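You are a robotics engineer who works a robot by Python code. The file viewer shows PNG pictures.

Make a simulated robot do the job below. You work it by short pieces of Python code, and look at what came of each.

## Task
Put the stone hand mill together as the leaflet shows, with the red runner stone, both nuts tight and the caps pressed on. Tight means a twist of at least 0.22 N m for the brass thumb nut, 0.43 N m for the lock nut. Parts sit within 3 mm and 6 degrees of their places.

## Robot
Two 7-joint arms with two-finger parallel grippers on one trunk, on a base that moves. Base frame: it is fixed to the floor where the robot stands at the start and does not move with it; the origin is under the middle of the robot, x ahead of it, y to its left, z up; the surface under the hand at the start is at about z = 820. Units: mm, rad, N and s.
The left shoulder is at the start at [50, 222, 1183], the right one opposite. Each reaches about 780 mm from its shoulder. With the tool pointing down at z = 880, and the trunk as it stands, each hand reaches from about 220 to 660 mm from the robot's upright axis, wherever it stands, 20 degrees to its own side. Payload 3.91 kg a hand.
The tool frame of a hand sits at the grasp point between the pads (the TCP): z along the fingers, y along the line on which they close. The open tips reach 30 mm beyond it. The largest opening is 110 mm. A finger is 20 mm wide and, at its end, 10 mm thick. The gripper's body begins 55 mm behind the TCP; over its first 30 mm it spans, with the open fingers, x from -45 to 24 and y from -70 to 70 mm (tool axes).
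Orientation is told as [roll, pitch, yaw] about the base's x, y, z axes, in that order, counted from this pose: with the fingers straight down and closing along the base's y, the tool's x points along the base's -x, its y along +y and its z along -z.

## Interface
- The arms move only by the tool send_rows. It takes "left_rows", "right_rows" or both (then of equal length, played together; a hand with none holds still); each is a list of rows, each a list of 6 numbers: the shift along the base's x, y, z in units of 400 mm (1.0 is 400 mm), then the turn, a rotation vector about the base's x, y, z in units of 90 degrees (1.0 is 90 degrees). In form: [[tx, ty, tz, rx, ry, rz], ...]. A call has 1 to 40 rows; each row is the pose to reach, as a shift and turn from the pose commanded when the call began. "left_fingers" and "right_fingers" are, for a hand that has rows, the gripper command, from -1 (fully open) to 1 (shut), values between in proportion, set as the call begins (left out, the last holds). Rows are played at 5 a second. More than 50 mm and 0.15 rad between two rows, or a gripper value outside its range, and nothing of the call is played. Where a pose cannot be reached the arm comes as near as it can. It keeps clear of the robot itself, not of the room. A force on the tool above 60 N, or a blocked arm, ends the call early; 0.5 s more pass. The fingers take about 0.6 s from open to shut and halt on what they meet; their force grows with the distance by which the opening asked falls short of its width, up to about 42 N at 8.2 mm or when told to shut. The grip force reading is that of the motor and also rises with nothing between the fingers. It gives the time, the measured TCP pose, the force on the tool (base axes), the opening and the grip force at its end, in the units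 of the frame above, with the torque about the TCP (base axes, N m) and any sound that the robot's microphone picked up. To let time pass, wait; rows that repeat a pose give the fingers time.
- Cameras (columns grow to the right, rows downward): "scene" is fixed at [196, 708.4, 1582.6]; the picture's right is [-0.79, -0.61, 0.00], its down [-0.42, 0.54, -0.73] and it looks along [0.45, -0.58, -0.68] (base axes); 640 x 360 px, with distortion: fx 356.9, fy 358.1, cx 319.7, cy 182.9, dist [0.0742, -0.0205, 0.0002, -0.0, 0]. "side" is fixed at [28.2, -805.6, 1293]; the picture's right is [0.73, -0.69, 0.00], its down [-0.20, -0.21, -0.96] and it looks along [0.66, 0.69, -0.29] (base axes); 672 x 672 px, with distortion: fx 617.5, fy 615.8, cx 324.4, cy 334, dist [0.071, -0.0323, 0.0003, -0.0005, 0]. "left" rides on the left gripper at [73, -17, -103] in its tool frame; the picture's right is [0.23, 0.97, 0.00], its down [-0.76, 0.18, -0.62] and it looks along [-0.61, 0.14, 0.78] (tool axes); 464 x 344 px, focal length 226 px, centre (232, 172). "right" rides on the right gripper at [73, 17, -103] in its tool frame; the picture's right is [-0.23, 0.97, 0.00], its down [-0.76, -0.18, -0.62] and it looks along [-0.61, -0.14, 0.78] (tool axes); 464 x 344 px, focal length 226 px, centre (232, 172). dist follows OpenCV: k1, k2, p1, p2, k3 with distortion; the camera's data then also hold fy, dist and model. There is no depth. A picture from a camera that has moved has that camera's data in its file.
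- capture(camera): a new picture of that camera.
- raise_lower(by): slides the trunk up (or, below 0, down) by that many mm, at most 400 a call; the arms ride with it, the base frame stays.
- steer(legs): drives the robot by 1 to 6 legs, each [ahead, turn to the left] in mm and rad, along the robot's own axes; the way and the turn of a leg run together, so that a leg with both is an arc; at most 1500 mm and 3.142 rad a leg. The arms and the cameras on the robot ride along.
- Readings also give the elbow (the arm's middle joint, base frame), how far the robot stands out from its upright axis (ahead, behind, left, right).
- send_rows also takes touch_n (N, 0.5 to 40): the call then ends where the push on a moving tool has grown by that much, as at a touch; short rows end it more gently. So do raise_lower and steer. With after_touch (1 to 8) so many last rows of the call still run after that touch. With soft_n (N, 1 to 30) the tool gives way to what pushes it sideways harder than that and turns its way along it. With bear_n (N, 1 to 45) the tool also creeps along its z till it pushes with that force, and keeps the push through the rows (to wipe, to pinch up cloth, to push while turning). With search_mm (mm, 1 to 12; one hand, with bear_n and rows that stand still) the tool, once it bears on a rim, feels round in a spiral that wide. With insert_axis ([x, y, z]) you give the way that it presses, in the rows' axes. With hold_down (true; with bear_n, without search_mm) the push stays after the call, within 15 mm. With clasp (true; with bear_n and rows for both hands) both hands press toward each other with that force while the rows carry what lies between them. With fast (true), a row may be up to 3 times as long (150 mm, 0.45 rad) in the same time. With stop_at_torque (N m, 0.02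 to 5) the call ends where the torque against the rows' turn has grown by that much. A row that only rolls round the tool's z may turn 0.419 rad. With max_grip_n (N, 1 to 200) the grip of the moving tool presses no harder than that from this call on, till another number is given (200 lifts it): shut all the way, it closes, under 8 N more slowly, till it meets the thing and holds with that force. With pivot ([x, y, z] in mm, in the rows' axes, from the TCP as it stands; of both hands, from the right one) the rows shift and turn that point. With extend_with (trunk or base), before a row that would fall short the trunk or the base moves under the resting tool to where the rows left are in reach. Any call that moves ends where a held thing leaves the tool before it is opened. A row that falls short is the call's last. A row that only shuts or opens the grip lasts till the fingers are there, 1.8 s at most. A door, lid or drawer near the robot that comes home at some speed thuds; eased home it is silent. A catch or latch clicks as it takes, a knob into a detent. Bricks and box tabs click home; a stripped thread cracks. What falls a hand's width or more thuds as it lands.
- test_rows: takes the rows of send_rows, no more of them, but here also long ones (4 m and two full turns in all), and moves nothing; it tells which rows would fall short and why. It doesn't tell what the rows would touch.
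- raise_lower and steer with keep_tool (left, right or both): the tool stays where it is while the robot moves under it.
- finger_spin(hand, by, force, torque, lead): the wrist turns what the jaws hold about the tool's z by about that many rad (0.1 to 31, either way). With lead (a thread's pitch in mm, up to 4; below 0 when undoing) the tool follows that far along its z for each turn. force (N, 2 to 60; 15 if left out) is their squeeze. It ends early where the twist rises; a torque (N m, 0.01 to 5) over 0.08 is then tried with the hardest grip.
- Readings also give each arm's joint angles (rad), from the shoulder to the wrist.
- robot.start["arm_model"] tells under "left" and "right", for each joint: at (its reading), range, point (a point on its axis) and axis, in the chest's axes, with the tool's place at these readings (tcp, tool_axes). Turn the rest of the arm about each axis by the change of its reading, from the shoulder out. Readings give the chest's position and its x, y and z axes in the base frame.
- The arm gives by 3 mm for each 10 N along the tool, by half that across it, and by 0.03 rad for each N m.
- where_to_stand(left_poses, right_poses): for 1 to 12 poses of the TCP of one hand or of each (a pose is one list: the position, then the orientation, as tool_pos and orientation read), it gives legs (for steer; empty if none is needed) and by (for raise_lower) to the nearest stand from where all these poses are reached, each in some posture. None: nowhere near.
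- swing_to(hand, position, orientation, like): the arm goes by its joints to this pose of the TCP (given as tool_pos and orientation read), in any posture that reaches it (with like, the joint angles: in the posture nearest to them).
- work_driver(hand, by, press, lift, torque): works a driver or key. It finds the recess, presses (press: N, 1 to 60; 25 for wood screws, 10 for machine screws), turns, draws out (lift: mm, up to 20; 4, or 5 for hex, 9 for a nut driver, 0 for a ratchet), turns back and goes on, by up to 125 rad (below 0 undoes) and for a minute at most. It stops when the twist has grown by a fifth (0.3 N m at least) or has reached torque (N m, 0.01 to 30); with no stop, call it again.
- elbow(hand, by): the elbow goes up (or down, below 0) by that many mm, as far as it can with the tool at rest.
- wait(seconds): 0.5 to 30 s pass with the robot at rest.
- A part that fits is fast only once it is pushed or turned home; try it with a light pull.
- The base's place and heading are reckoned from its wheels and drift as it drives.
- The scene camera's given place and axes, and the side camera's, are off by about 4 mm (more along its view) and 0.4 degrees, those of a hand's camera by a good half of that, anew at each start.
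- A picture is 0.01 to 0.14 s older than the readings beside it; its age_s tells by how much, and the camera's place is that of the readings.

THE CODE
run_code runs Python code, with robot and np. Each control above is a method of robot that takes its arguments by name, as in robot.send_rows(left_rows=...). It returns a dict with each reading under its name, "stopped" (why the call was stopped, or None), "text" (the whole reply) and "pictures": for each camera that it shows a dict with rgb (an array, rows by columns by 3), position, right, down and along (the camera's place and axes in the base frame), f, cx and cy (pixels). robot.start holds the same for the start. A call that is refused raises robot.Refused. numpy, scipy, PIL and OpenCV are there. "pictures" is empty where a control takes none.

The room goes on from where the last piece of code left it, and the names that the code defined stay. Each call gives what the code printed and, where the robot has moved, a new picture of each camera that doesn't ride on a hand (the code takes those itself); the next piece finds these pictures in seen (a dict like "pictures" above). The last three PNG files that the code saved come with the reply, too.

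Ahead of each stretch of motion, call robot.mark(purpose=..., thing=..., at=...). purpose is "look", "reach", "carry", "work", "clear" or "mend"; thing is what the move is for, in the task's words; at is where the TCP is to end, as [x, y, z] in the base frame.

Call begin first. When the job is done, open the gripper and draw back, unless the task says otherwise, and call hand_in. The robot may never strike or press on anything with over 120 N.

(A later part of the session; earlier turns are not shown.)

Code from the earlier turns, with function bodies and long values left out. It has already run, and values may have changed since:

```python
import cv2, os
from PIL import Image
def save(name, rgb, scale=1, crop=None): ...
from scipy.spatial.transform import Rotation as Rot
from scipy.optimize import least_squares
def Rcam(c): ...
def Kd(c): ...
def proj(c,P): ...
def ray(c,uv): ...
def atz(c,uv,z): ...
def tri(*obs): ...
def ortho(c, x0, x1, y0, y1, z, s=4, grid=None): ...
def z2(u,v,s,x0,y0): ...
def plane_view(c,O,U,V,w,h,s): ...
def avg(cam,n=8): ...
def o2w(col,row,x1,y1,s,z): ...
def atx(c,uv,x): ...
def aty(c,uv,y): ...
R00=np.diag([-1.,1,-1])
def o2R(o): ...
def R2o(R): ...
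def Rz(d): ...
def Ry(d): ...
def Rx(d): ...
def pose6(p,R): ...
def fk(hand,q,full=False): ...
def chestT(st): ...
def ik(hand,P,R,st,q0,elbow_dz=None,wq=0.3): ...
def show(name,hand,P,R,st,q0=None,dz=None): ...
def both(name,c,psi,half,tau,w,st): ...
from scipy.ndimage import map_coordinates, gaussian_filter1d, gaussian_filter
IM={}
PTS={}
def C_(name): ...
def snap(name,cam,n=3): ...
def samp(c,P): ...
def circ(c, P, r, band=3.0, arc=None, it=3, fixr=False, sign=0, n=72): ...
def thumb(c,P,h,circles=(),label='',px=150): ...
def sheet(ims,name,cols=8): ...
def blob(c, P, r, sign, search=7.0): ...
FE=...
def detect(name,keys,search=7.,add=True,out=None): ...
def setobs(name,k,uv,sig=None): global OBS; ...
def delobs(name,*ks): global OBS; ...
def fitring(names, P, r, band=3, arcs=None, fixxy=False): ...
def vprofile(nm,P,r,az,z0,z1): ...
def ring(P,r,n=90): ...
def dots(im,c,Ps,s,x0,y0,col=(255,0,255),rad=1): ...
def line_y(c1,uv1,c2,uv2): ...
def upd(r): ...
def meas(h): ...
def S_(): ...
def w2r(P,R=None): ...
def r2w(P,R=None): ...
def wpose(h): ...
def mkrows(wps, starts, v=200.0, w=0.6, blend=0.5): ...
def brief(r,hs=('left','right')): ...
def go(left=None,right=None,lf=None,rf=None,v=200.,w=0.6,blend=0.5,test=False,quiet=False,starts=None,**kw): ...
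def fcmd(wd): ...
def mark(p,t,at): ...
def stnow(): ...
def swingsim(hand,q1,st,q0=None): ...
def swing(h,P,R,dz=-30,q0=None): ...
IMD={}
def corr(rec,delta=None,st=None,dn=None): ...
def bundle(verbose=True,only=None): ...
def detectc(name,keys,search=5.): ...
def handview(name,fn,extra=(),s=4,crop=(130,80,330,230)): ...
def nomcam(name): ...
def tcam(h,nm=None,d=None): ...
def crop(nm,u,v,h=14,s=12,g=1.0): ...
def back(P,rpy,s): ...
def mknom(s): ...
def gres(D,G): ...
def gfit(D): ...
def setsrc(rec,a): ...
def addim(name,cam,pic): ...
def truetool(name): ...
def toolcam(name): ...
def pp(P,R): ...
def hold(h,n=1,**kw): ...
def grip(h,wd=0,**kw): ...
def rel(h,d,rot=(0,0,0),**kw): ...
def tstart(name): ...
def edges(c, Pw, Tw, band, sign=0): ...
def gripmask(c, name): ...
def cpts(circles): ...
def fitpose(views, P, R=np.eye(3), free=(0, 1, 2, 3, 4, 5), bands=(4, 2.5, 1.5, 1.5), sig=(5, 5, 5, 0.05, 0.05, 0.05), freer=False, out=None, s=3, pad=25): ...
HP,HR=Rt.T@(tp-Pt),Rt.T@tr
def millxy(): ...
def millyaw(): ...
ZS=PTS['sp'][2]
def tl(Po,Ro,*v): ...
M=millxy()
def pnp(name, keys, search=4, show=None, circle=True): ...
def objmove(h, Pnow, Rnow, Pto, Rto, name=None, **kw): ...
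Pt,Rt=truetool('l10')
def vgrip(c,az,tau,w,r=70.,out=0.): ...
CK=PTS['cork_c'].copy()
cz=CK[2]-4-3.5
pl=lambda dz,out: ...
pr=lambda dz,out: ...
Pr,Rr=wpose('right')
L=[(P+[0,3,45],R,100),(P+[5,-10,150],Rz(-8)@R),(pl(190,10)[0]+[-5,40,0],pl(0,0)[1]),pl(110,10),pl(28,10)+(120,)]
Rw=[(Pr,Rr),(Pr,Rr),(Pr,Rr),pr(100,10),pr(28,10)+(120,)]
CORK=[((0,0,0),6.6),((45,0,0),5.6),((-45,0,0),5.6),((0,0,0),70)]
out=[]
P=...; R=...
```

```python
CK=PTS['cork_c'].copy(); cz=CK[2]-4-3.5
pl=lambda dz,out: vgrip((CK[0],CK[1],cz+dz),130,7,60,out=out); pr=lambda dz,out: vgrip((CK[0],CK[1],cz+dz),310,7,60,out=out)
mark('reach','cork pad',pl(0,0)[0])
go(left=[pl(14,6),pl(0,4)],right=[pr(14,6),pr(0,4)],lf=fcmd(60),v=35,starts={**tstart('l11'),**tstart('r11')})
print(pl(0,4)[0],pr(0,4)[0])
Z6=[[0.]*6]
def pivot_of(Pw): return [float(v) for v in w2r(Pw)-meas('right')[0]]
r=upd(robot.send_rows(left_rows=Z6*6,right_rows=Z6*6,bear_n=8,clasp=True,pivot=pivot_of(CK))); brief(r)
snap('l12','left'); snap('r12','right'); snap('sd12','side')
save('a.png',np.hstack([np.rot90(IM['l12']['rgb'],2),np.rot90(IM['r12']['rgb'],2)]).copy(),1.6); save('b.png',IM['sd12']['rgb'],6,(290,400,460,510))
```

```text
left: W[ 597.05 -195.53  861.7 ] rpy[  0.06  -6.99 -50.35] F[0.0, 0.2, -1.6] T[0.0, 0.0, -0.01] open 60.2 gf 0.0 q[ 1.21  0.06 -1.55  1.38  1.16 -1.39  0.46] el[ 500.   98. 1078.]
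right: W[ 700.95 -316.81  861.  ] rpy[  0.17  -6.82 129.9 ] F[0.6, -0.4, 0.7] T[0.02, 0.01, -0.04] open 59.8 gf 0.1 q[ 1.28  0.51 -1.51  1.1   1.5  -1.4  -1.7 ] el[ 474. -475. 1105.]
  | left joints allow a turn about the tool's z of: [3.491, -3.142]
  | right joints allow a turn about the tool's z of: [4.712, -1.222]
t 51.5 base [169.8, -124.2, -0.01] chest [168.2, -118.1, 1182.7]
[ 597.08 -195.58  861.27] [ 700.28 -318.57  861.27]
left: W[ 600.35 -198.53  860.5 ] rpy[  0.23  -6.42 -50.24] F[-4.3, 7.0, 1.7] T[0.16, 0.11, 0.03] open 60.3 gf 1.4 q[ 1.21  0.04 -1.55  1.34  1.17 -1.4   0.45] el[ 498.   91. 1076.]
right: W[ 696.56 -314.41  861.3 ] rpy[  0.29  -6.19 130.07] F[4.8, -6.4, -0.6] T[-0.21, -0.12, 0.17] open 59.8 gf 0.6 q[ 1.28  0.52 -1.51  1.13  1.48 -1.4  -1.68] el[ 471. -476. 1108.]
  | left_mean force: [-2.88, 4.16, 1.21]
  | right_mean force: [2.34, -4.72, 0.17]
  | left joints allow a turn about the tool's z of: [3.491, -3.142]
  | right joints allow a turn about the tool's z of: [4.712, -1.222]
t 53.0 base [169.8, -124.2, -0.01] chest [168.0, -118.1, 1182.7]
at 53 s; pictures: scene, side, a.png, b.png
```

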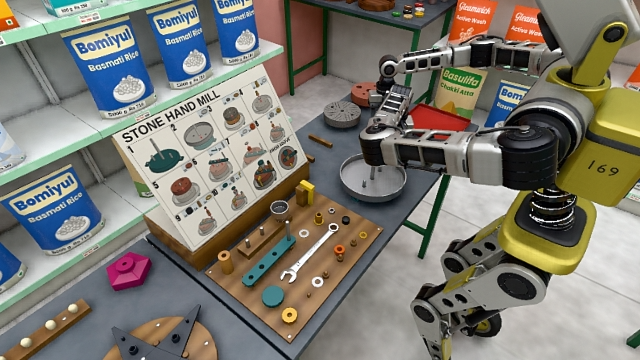

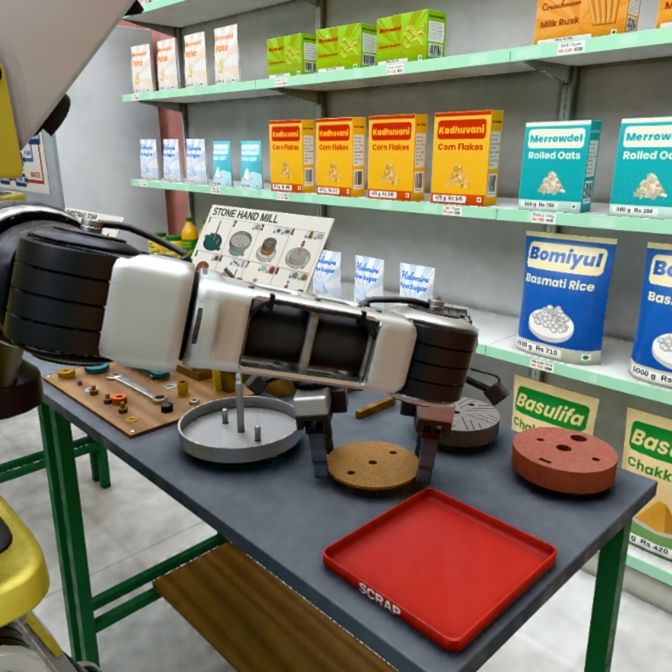

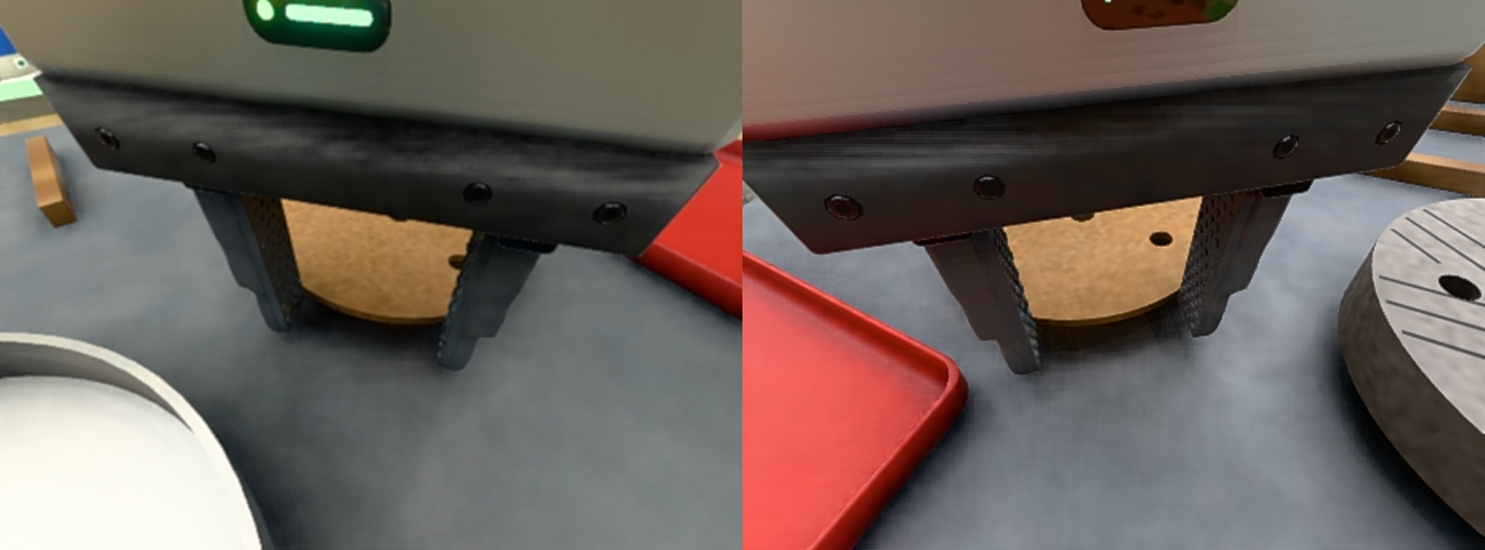

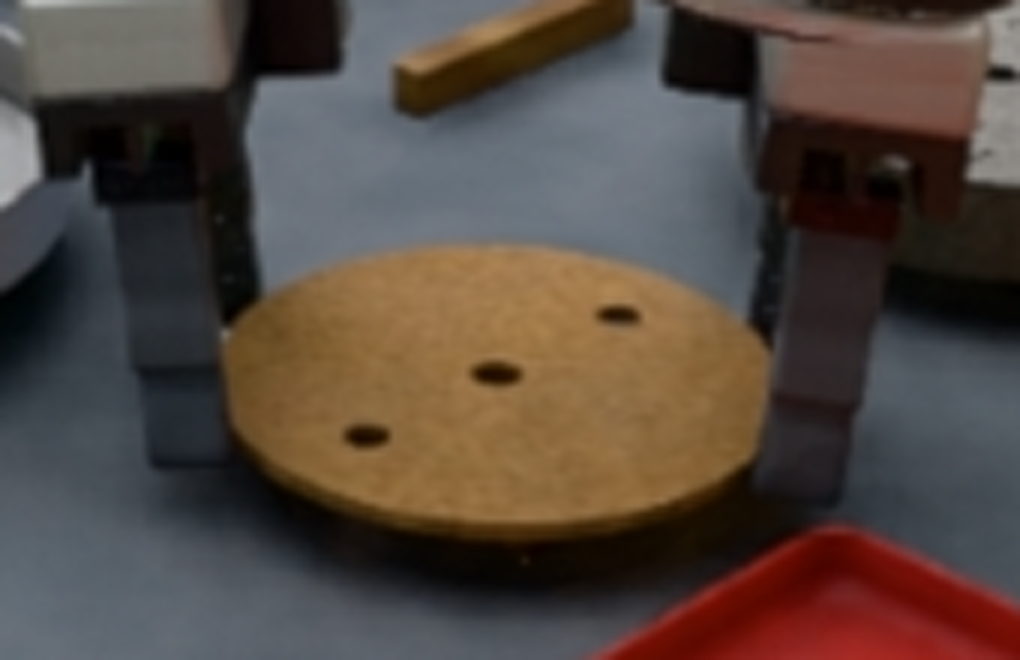

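```python
def carry2(Pnow,Rnow,wps,bear,v=120.,w=0.4,blend=0.6,test=False,**kw):
    st=w2r(Pnow,Rnow); rows=mkrows({'o':[w2r(p[0],p[1])+tuple(p[2:]) for p in wps]},{'o':st},v,w,blend)['o']
    if test:
        a={}
        for h in('left','right'):
            P,R=meas(h); a[h+'_rows']=[[float(x) for x in np.r_[(np.array(r[:3])*400+Rot.from_rotvec(np.array(r[3:])*np.pi/2).apply(P-st[0])-(P-st[0]))/400,r[3:]]] for r in rows]
        print(len(rows),robot.test_rows(**a)['text']); return
    r=upd(robot.send_rows(left_rows=rows,right_rows=rows,bear_n=bear,clasp=True,pivot=pivot_of(Pnow),**kw)); brief(r); return r
cp,cr=fitpose([('l12',CORK[:3]+[((0,0,0),70,(100,160))]),('r12',CORK[:3]+[((0,0,0),70,(280,340))]),('sd12',CORK)],CK)
mark('carry','cork pad',vgrip((M[0],M[1],965),40,7,60)[0])
carry2(cp,cr,[(cp+[0,0,25],cr)],8,v=40)
snap('l13','left'); snap('r13','right'); snap('sd13','side')
cp,cr=fitpose([('l13',CORK[:3]+[((0,0,0),70,(100,160))]),('r13',CORK[:3]+[((0,0,0),70,(280,340))]),('sd13',CORK)],cp+[0,0,25],cr,out='a.png')
M=millxy()
PATH=[(cp+[-3,5,85],Rz(-5)),((610,-150,985),Rz(-45)),((M[0],M[1],985),Rz(-90)),((M[0],M[1],ZS+4+8),Rz(-90),40)]
carry2(cp,cr,PATH,8,test=True)
```

```text
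fit [ 648.45 -256.62  840.88] rot [-0.39 -0.28 -1.7 ] n 316 med 0.16 
left: W[ 600.35 -199.43  885.2 ] rpy[  0.46  -6.3  -50.29] F[-3.9, 6.1, 0.4] T[0.16, 0.09, -0.02] open 60.4 gf 1.6 q[ 1.24  0.04 -1.52  1.37  1.19 -1.45  0.46] el[ 501.   92. 1088.]
right: W[ 697.86 -315.11  884.8 ] rpy[  0.34  -6.07 129.96] F[4.3, -6.4, -0.4] T[-0.18, -0.07, 0.17] open 59.8 gf 0.9 q[ 1.32  0.54 -1.49  1.17  1.5  -1.45 -1.66] el[ 468. -478. 1116.]
  | left joints allow a turn about the tool's z of: [3.491, -3.142]
  | right joints allow a turn about the tool's z of: [4.712, -1.222]
t 54.8 base [169.8, -124.2, -0.01] chest [168.2, -118.2, 1182.7]
fit [ 648.92 -256.84  864.44] rot [-0.53 -0.36 -1.85] n 318 med 0.16 
27 every row is in reach
at 55 s; pictures: scene, side
```

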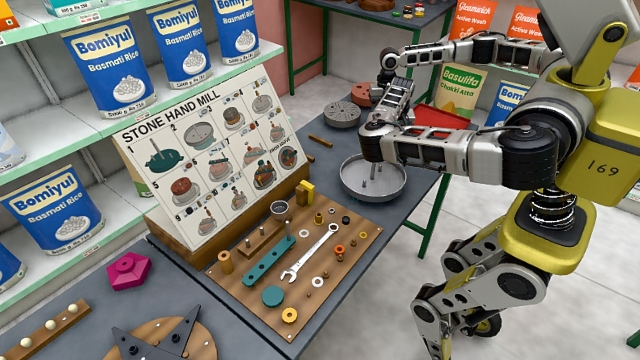

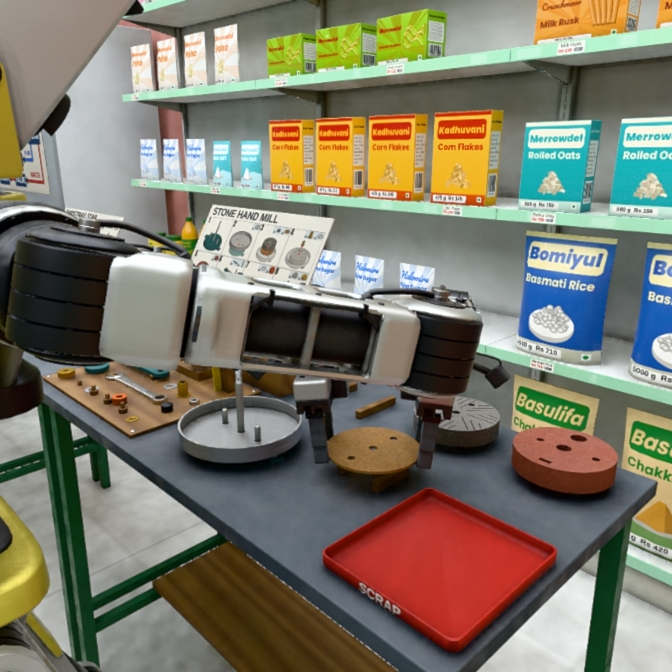

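```python
Ptl,Rtl=truetool('l13'); Ptr,Rtr=truetool('r13'); HL=(Rtl.T@(cp-Ptl),Rtl.T@cr); HRr=(Rtr.T@(cp-Ptr),Rtr.T@cr)
carry2(cp,cr,PATH,10,v=100,w=0.34)
snap('l14','left'); snap('r14','right'); snap('sd14','side'); snap('sc14','scene')
Ptl,Rtl=truetool('l14'); Ptr,Rtr=truetool('r14'); print(Ptl+Rtl@HL[0],Ptr+Rtr@HRr[0])
save('a.png',np.hstack([np.rot90(IM['l14']['rgb'],2),np.rot90(IM['r14']['rgb'],2)]).copy(),1.6)
```

```text
left: W[615.83  16.76 994.5 ] rpy[   0.4    -5.61 -137.38] F[9.8, 3.6, 0.7] T[0.05, -0.28, 0.31] open 60.6 gf 2.6 q[ 1.37  0.65 -1.29  1.69  1.52 -1.72 -1.36] el[ 468.  265. 1140.]
right: W[507.44 -85.55 991.3 ] rpy[ 0.11 -6.59 42.81] F[-11.3, -3.9, -0.6] T[-0.08, 0.24, 0.41] open 60.3 gf 2.1 q[ 1.41  0.2  -1.43  1.92  1.37 -1.66  0.92] el[ 509. -383. 1137.]
  | left joints allow a turn about the tool's z of: [1.571, -4.363]
  | right joints allow a turn about the tool's z of: [2.094, -3.84]
t 61.4 base [169.8, -124.2, -0.01] chest [168.2, -118.2, 1182.7]
[561.39 -34.45 972.8 ] [563.   -34.51 970.38]
at 61 s; pictures: scene, side, a.png
```

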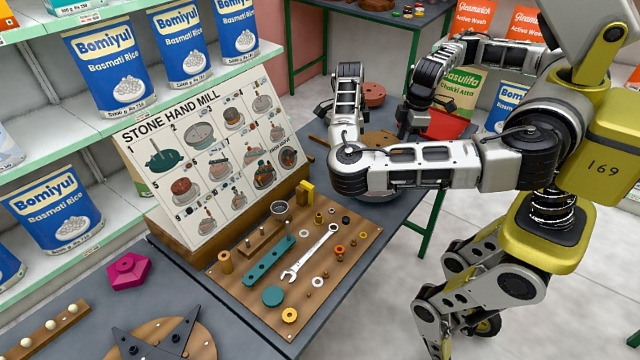

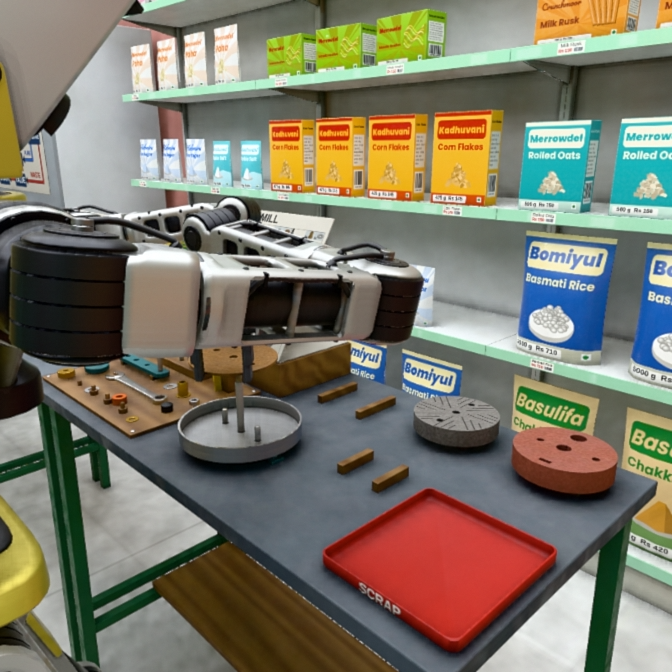

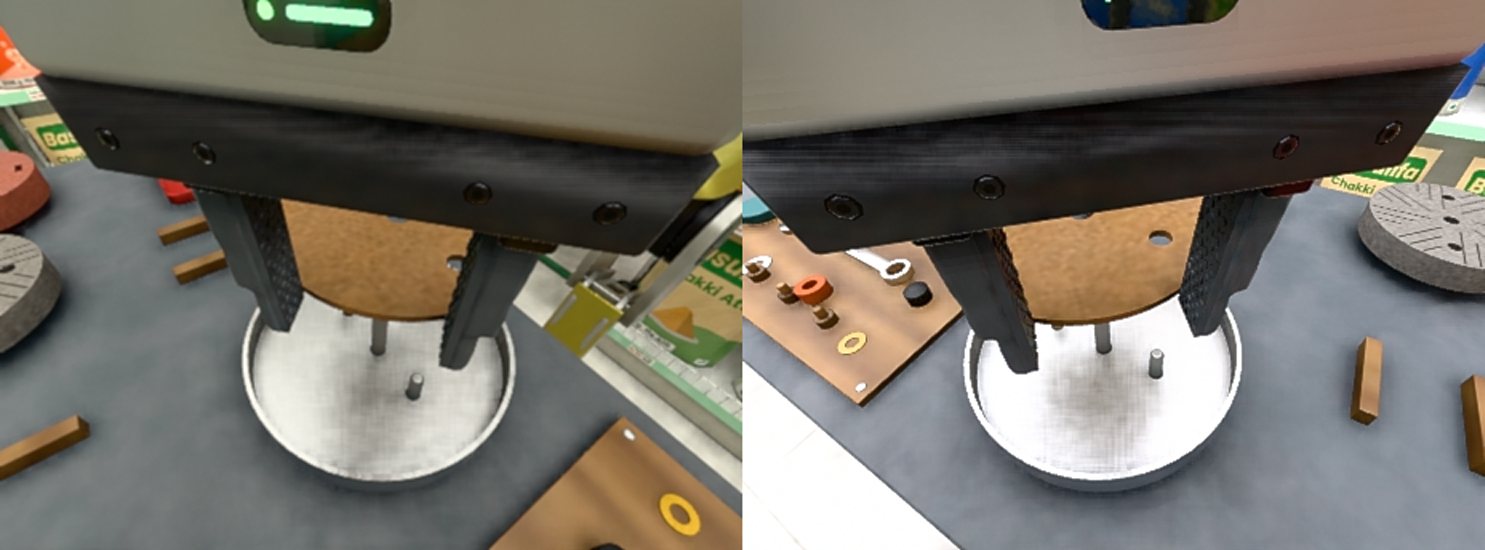

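```python
ims=detectc('l14',['s1','wC','dL'],5)+detectc('r14',['s1','wC','orange','dR','bed_c','bed_n','bed_f'],5); sheet(ims,'b.png',10); bundle(only=['l14','r14'])
Ptl,Rtl=truetool('l14'); Ptr,Rtr=truetool('r14'); print(Ptl+Rtl@HL[0],Ptr+Rtr@HRr[0])
def corkfit(n,P,R,side=False,out='a.png'):
    v=[('l%s'%n,CORK[:3]+[((0,0,0),70,(100,160))]),('r%s'%n,CORK[:3]+[((0,0,0),70,(280,340))])]
    if side: v.append(('sd%s'%n,[((0,0,-4),70,side)]))
    return fitpose(v,P,R,out=out)
cp,cr=corkfit(14,(Ptl+Rtl@HL[0]+Ptr+Rtr@HRr[0])/2,Rtl@HL[1])
M=millxy(); ZS=PTS['sp'][2]; print(M,ZS,millyaw())
```

```text
scene [-0.63 -0.06  5.55] [ 0.12 -0.19 -0.04]
side [0.32 0.78 1.04] [-0.07 -0.18 -0.23]
left [-1.23 -1.25 -1.65] [0.12 0.   0.3 ]
right [ 0.31 -1.13  3.42] [0.32 0.12 0.07]
stand 1 [-3.55 -1.2 ] -0.104
l14 3 rms 0.25 [ 0.33  0.32 -0.04] [ 0.03 -0.02  0.01] []
r14 7 rms 1.30 [ 0.34 -0.26  0.17] [ 0.    0.05 -0.  ] [('dR', 3.4)]
[561.56 -34.9  973.12] [562.83 -34.37 970.09]
fit [561.64 -33.89 970.65] rot [ -0.14   0.43 -86.63] n 86 med 0.15 
[569.03 -37.18] 958.4817064349817 0.3469391655634553
at 61 s; pictures: b.png, a.png
```

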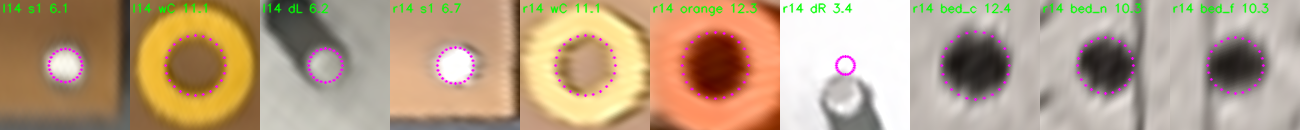

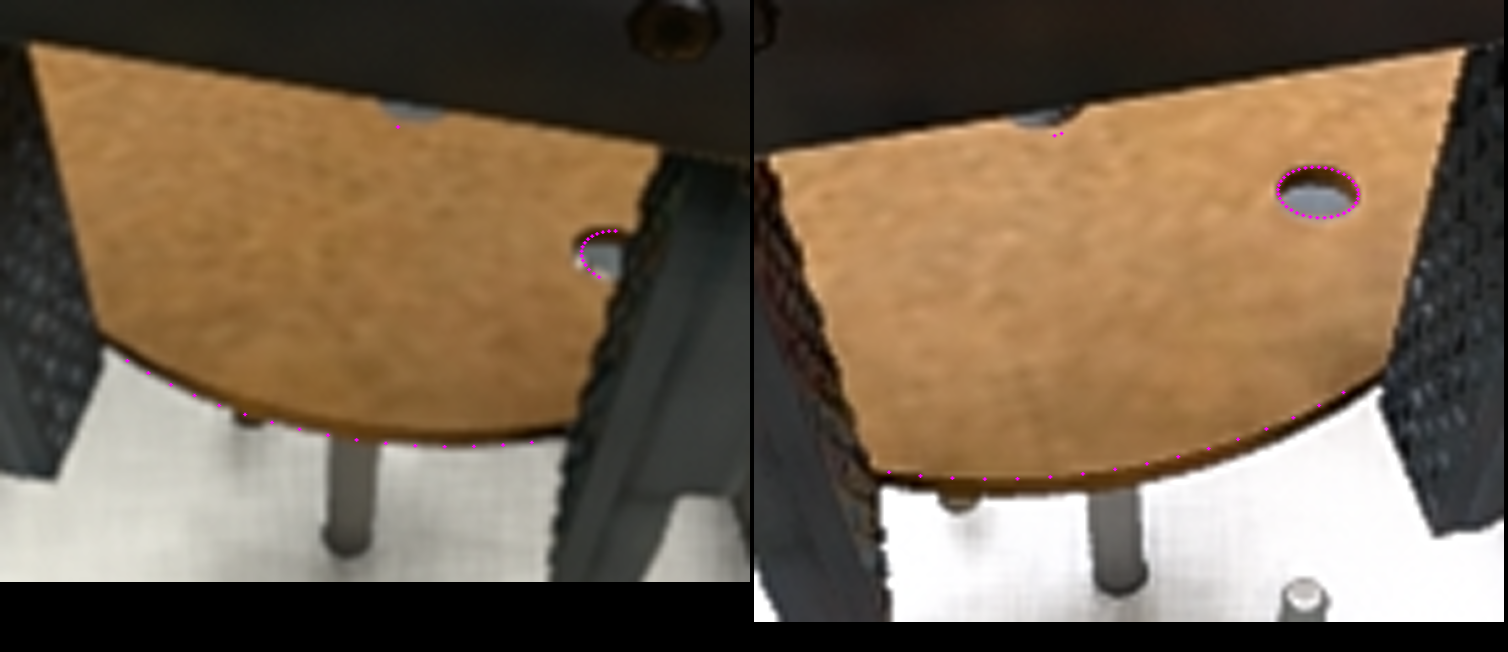

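```python
delobs('r14','dR'); delobs('l14','dL'); bundle(False)
def edges(c,Pw,Tw,band,sign=0,Nw=None):
    uv=proj(c,Pw); t=proj(c,Pw+0.05*Tw)-uv; t/=np.linalg.norm(t,axis=1,keepdims=True); n=np.c_[t[:,1],-t[:,0]]
    if Nw is None: Nw=np.c_[Tw[:,1],-Tw[:,0],0*Tw[:,0]]
    n*=np.sign(((proj(c,Pw+0.05*Nw)-uv)*n).sum(1))[:,None]; sign=-sign   # callers pass -sign; +1 = brighter outward
    ss=np.linspace(-band,band,int(band*8)+1); Q=uv[:,None]+n[:,None]*ss[None,:,None]
    if '_f' not in c:
        from scipy.ndimage import spline_filter
        c['_f']=[spline_filter(c['rgb'][...,k].astype(np.float32),3) for k in range(3)]
    S=np.stack([map_coordinates(c['_f'][k],[Q[...,1],Q[...,0]],order=3,mode='nearest',prefilter=False) for k in range(3)],-1)
    G=np.gradient(gaussian_filter1d(S,1.2,axis=1),axis=1)
    g=np.linalg.norm(G,axis=-1) if sign==0 else np.maximum(sign*G.sum(-1),0)
    g=g*np.exp(-0.25*(ss/band)**2)[None]
    j=g.argmax(1); i=np.arange(len(uv)); H,W=c['rgb'].shape[:2]
    ok=(j>0)&(j<len(ss)-1)&(uv[:,0]>2)&(uv[:,0]<W-3)&(uv[:,1]>2)&(uv[:,1]<H-3)&(g[i,j]>0.8); jj=np.clip(j,1,len(ss)-2)
    den=g[i,jj-1]-2*g[i,jj]+g[i,jj+1]; off=np.where(den<0,0.5*(g[i,jj-1]-g[i,jj+1])/np.where(den<0,den,-1),0)
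    return uv+n*(ss[jj]+off*(ss[1]-ss[0]))[:,None],n,ok
M=millxy(); ZS=PTS['sp'][2]; print(M,ZS,millyaw())
for nm,arc in(('l14',(-40,110)),('r14',(150,300)),('sd11',(90,270))):
    print(nm); fitpose([(nm,[((0,0,0),100,arc,-1),((0,0,0),97,arc,1)] if nm!='r14' else [((0,0,0),100,arc,-1)])],(M[0],M[1],861.7),free=(0,1,2),bands=(2,1.5,1.2),out=nm+'.png')
```

```text
[568.93 -37.18] 958.3861911638714 -0.07668187941537496
l14
fit [567.77 -37.77 861.22] rot [0. 0. 0.] n 97 med 0.21 
r14
fit [568.85 -38.07 862.91] rot [0. 0. 0.] n 50 med 0.10 
sd11
fit [569.57 -37.98 862.14] rot [0. 0. 0.] n 102 med 0.21
at 61 s; pictures: l14.png, r14.png, sd11.png
```

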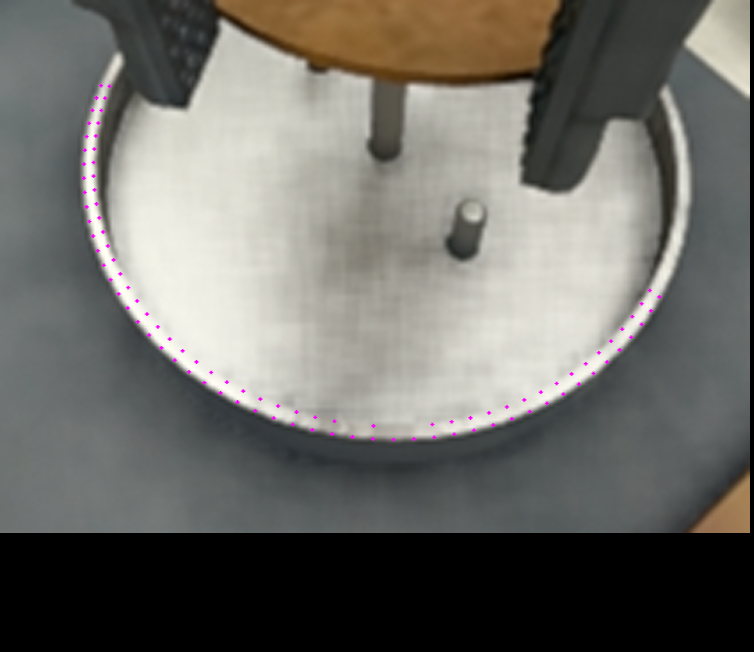

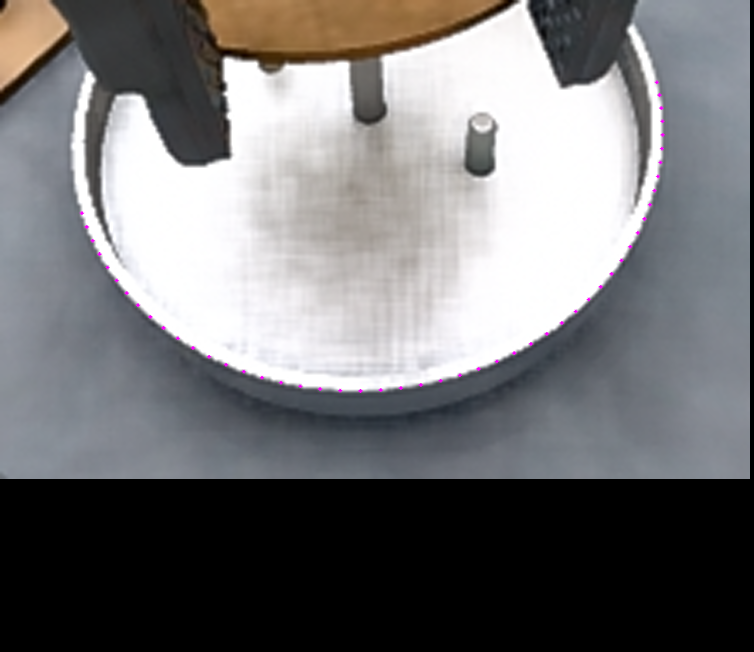

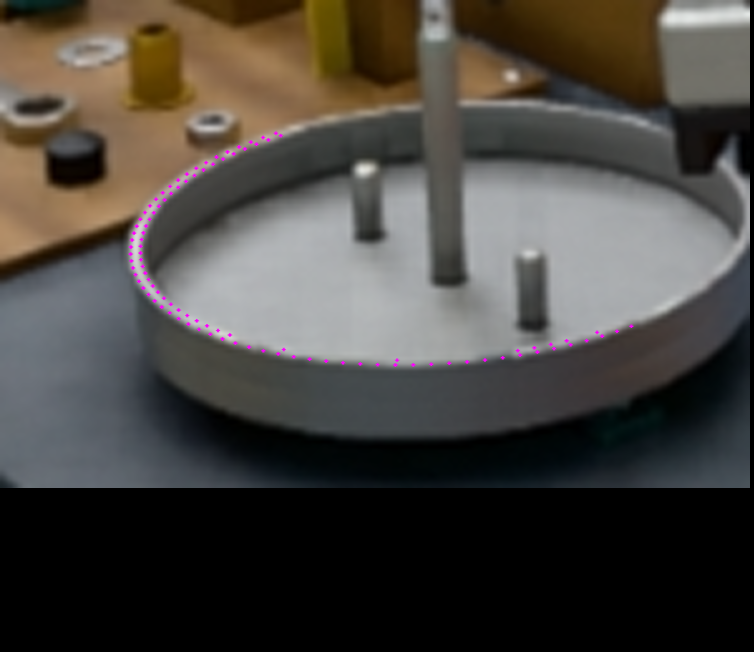

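```python
TRAYC=np.array([569.0,-37.7,862.0])
def pnp2(name,keys=(),circles=(),search=4,sN=np.array([.6,.6,.6,.0012,.0012,.0012]),show=None,manual=()):
    c=C_(name); uv=[];ims=[];Pw=[]
    for k in keys:
        Q=blob(c,PTS[k],FE[k][1],FE[k][2],search); rr=FE[k][1]
        Q2,r2_,e=circ(c,Q,FE[k][1],2.,sign=-FE[k][2])
        if e<0.35 and np.linalg.norm(Q2-Q)<1.5: Q,rr=Q2,r2_
        uv.append(proj(c,Q)); Pw.append(PTS[k]); ims.append(thumb(c,Q,max(12,FE[k][1]*2),[(Q,rr)],'%s %s %.1f'%(name,k,2*rr),130))
    for P_,u_ in manual: Pw.append(P_); uv.append(u_)
    Pw=np.array(Pw).reshape(-1,3); uv=np.array(uv).reshape(-1,2); d=IMD.get(name,np.zeros(6)); m=gripmask(c,name); H,W=m.shape
    for band in((3,2,1.5) if circles else (0,)):
        if circles:
            c=corr(IM[name],dn=d); B,T,I=cpts(circles); sg=np.array([(cc[3] if len(cc)>3 else 0) for cc in circles])[I]; eu=np.zeros((len(B),2)); en=eu.copy(); ok=np.zeros(len(B),bool)
            for s_ in set(sg): ii=sg==s_; eu[ii],en[ii],ok[ii]=edges(c,B[ii],T[ii],band,-s_)
            q=np.clip(proj(c,B).round().astype(int),0,[W-1,H-1]); ok&=m[q[:,1],q[:,0]]==0
        def f(d):
            c=corr(IM[name],dn=d); r=[((proj(c,Pw)-uv)/0.25).ravel()] if len(Pw) else []
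            if circles: r.append((((proj(c,B)-eu)*en).sum(1))[ok]/0.9)
            return np.concatenate(r+[d/sN])
        s=least_squares(f,d,x_scale=sN,loss='soft_l1',f_scale=1.5); d=s.x
    IMD[name]=d; print('pnp',name,d[:3],np.degrees(d[3:]),'res',np.linalg.norm(s.fun[:2*len(Pw)].reshape(-1,2),axis=1)*0.25,('edge med %.2f n %d'%(np.median(np.abs(s.fun[2*len(Pw):-6]))*0.9,ok.sum())) if circles else '')
    if show: sheet(ims,show,min(10,len(ims)))
    return ims
def corkfit(n,P,R,side=None,out='a.png'):
    H=[((45,0,0),5.6,None,0),((-45,0,0),5.6,None,0)]
    v=[('l%s'%n,H[1:]+[((0,0,0),70,(100,160),-1),((0,0,-4),70,(100,160),1)]),('r%s'%n,H[:1]+[((0,0,0),70,(280,340),-1),((0,0,-4),70,(280,340),1)])]
    if side: v.append(('sd%s'%n,side))
    return fitpose(v,P,R,out=out,bands=(4,2.5,1.5,1.2),sig=(5,5,5,.02,.02,.05))
def loc_cork(n):
    pnp2('l%s'%n,['s1','wC'],[(TRAYC,100.2,(-45,130),-1)]); pnp2('r%s'%n,['s1','wC','orange','bed_c','bed_n'],[(TRAYC,100.2,(135,310),-1)])
    Ptl,Rtl=truetool('l%s'%n); Ptr,Rtr=truetool('r%s'%n); print(Ptl+Rtl@HL[0],Ptr+Rtr@HRr[0])
    return corkfit(n,(Ptl+Rtl@HL[0]+Ptr+Rtr@HRr[0])/2,Rtl@HL[1])
cp,cr=loc_cork(14)
Rf=Rz(-90+millyaw())
carry2(cp,cr,[((M[0],M[1],ZS+4+3.5),Rf)],9,v=15,w=0.1)
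snap('l15','left'); snap('r15','right'); snap('sd15','side')
cp,cr=loc_cork(15); print(cp[:2]-M)
```

```text
pnp l14 [ 0.7   0.06 -0.91] [ 0.01 -0.08  0.11] res [0.17 0.23] edge med 0.10 n 57
pnp r14 [ 0.15 -0.1   0.07] [ 0.01  0.06 -0.01] res [0.05 0.08 0.2  0.05 0.1 ] edge med 0.10 n 58
[562.57 -34.72 973.51] [563.04 -34.68 970.28]
fit [562.26 -34.62 972.22] rot [  1.12   0.55 -89.  ] n 118 med 0.14 
left: W[625.15  13.8  985.6 ] rpy[   0.     -6.82 -138.31] F[9.2, 3.4, -1.0] T[0.12, -0.22, 0.27] open 60.4 gf 2.2 q[ 1.36  0.62 -1.3   1.63  1.52 -1.71 -1.41] el[ 470.  257. 1132.]
right: W[512.95 -85.69 985.8 ] rpy[ 0.46 -5.61 41.43] F[-9.3, -3.3, 0.3] T[-0.07, 0.23, 0.34] open 60.2 gf 1.6 q[ 1.4   0.2  -1.44  1.88  1.37 -1.65  0.92] el[ 506. -387. 1134.]
  | left joints allow a turn about the tool's z of: [1.571, -4.363]
  | right joints allow a turn about the tool's z of: [2.094, -3.84]
t 63.1 base [169.8, -124.2, -0.01] chest [168.3, -118.2, 1182.7]
pnp l15 [ 0.24  0.21 -0.27] [ 0.02 -0.03  0.07] res [0.12 0.12] edge med 0.10 n 56
pnp r15 [-0.84  0.26 -0.02] [0.04 0.06 0.03] res [0.07 0.16 0.17 0.12 0.08] edge med 0.11 n 56
[569.55 -36.83 967.07] [569.69 -37.15 963.62]
fit [568.89 -36.71 965.46] rot [ -0.03   0.29 -89.9 ] n 118 med 0.13 
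[-0.04  0.47]
at 63 s; pictures: scene, side, a.png
```

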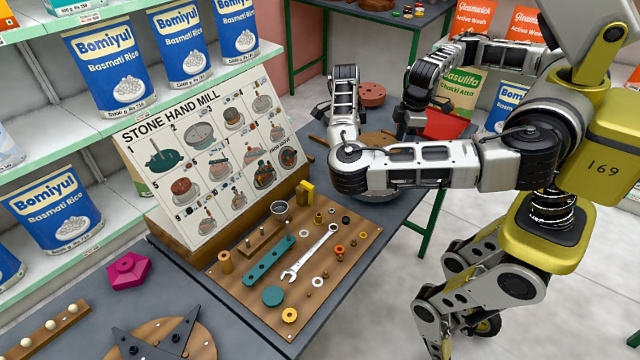

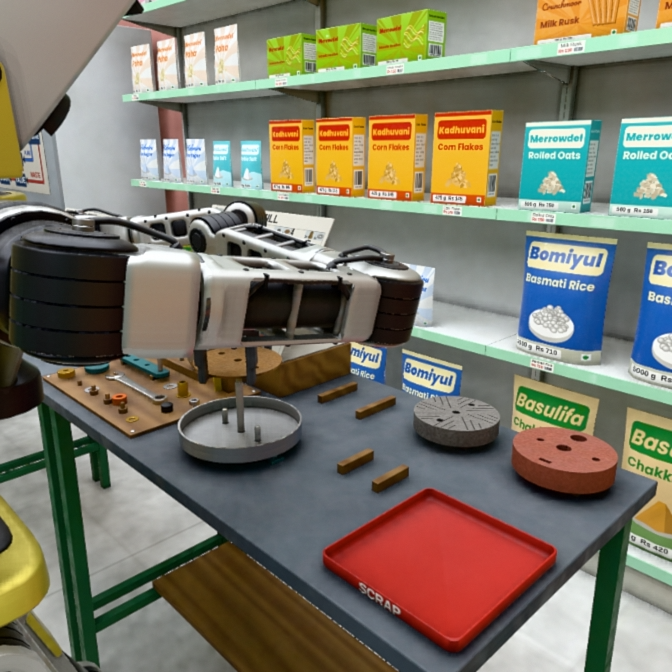

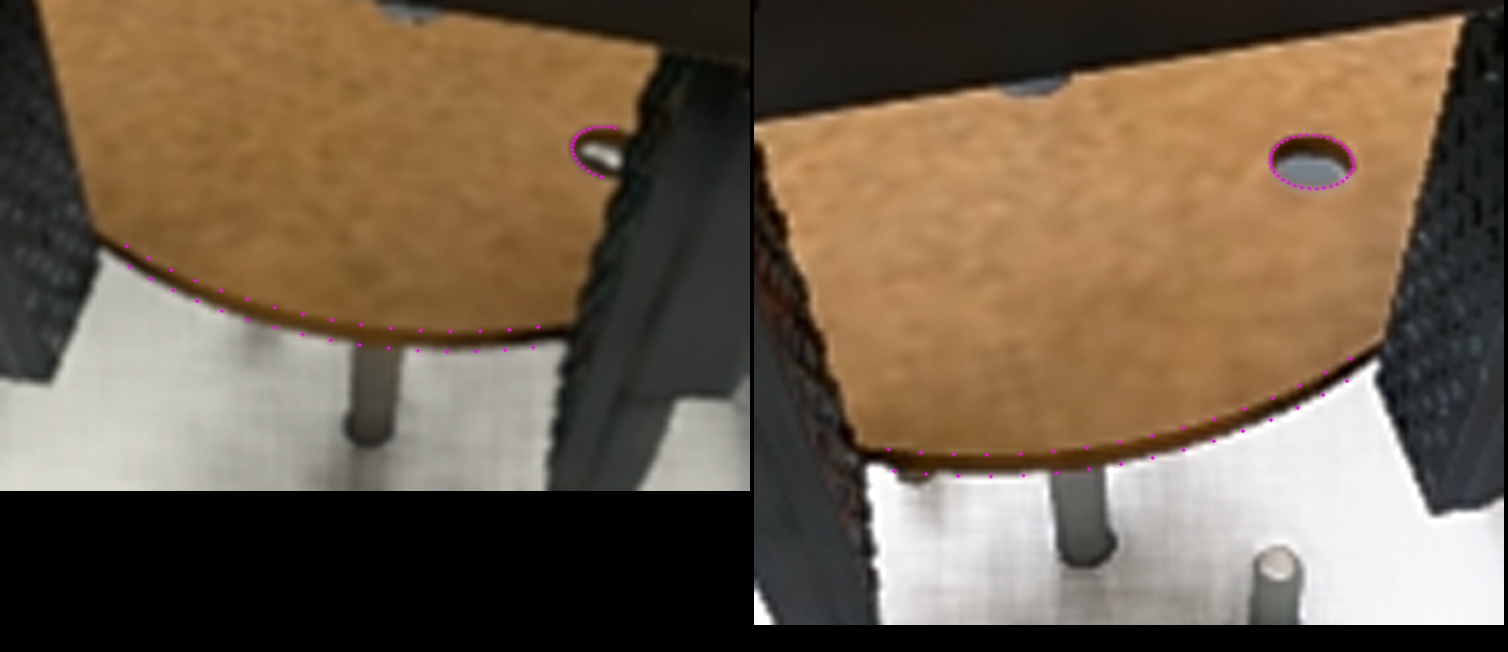

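```python
r=carry2(cp,cr,[((M[0],M[1],cp[2]-11),cr)],9,v=8,touch_n=4)
snap('l16','left'); snap('r16','right'); snap('sd16','side')
cp,cr=loc_cork(16); print(cp[:2]-M)
```

```text
left: W[625.05  13.   976.8 ] rpy[   0.     -6.7  -138.31] F[9.4, 3.0, -1.4] T[0.12, -0.22, 0.32] open 60.5 gf 2.7 q[ 1.34  0.62 -1.31  1.63  1.5  -1.69 -1.41] el[ 473.  255. 1125.]
right: W[512.75 -87.69 975.  ] rpy[ 0.46 -5.61 41.43] F[-9.6, -3.3, 0.2] T[-0.08, 0.24, 0.32] open 60.3 gf 1.6 q[ 1.38  0.2  -1.45  1.88  1.35 -1.64  0.92] el[ 507. -385. 1128.]
  | left joints allow a turn about the tool's z of: [1.571, -4.363]
  | right joints allow a turn about the tool's z of: [2.094, -3.84]
t 65.3 base [169.8, -124.2, -0.01] chest [168.2, -118.1, 1182.7]
pnp l16 [ 0.14 -0.23 -0.05] [ 0.01 -0.05  0.09] res [0.18 0.24] edge med 0.11 n 55
pnp r16 [-0.14  0.6   0.27] [0.05 0.05 0.02] res [0.12 0.13 0.16 0.18 0.12] edge med 0.09 n 55
[569.41 -37.72 956.35] [569.76 -38.01 953.11]
fit [569.08 -37.5  954.91] rot [ -0.06   0.91 -89.81] n 118 med 0.13 
[ 0.14 -0.32]
at 65 s; pictures: scene, side, a.png
```

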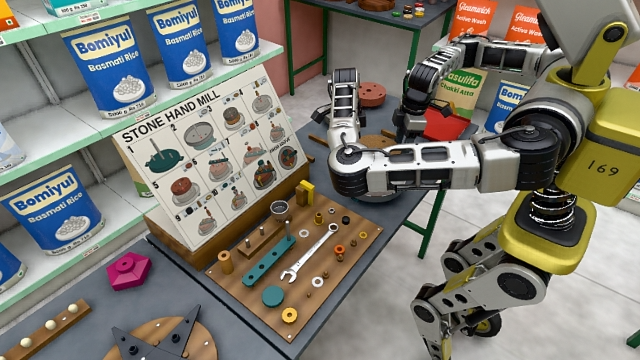

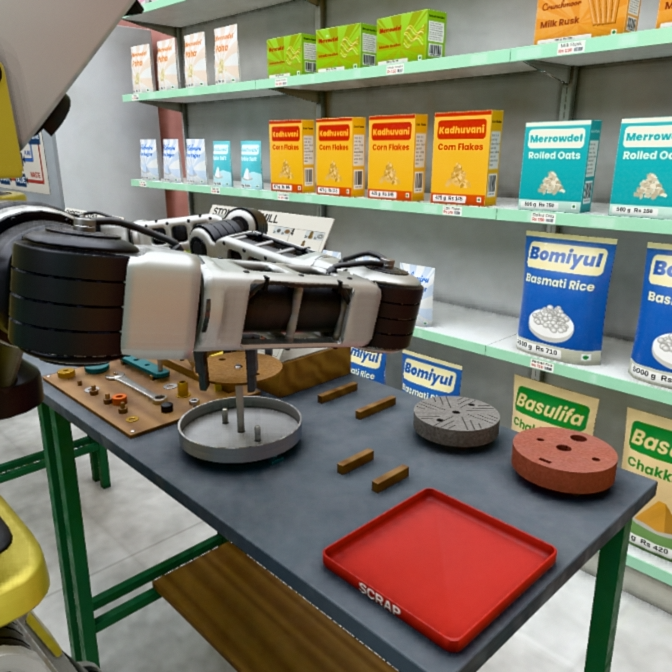

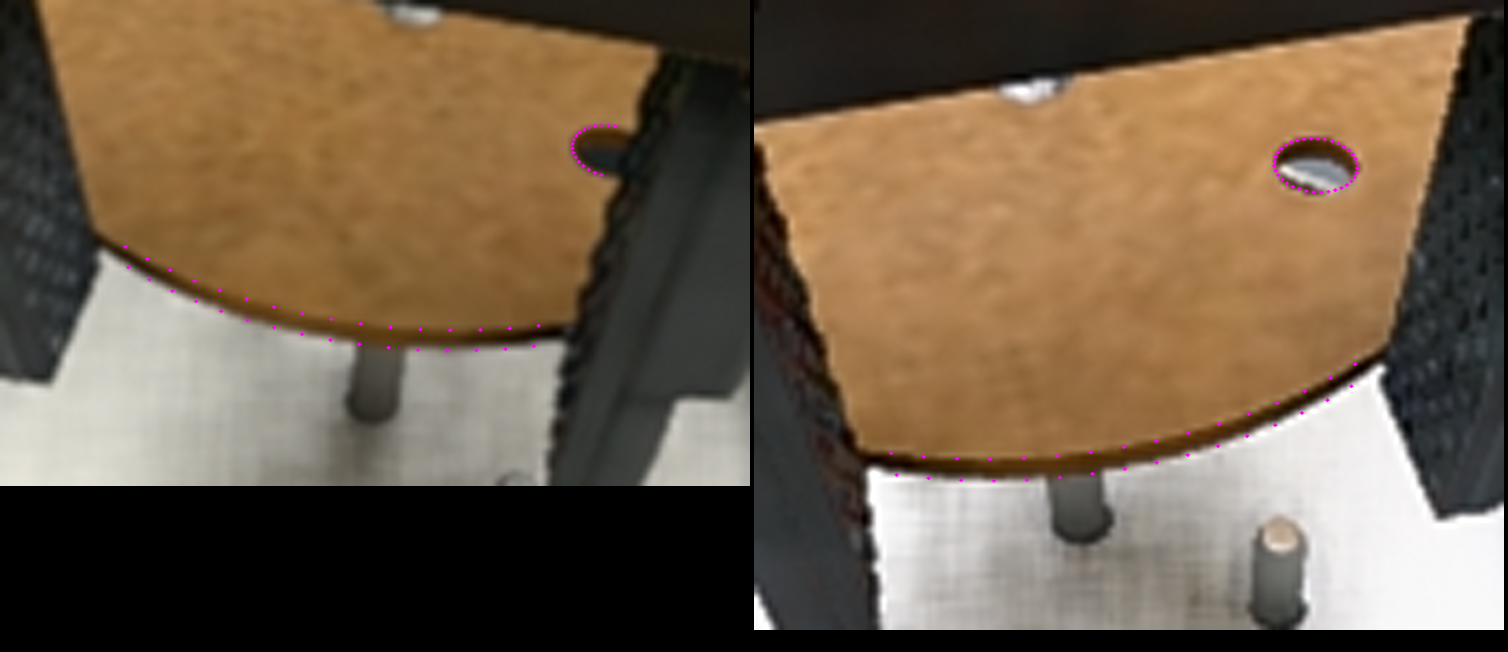

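```python
r=carry2(cp,cr,[((M[0],M[1],873),cr)],9,v=22,touch_n=8)
snap('l17','left'); snap('r17','right'); snap('sd17','side')
Ptl,Rtl=truetool('l17'); Ptr,Rtr=truetool('r17'); print(Ptl+Rtl@HL[0],Ptr+Rtr@HRr[0])
save('b.png',np.hstack([np.rot90(IM['l17']['rgb'],2),np.rot90(IM['r17']['rgb'],2)]).copy(),1.6); save('c.png',IM['sd17']['rgb'],6,(150,340,330,480))
```

```text
left: W[625.75  11.9  893.6 ] rpy[   0.     -6.7  -138.31] F[8.9, 3.1, -0.1] T[0.09, -0.22, 0.28] open 60.7 gf 2.3 q[ 1.2   0.6  -1.36  1.57  1.38 -1.55 -1.46] el[ 463.  252. 1093.]
right: W[512.65 -85.59 892.5 ] rpy[ 0.4  -5.56 41.31] F[-8.7, -2.6, -0.1] T[-0.07, 0.23, 0.29] open 60.2 gf 1.3 q[ 1.24  0.21 -1.58  1.83  1.17 -1.51  0.88] el[ 496. -388. 1087.]
  | left joints allow a turn about the tool's z of: [1.396, -4.538]
  | right joints allow a turn about the tool's z of: [2.443, -4.014]
t 70.1 base [169.8, -124.2, -0.01] chest [168.2, -118.1, 1182.7]
[569.97 -37.58 874.41] [569.13 -37.21 870.59]
at 70 s; pictures: scene, side, b.png, c.png
```

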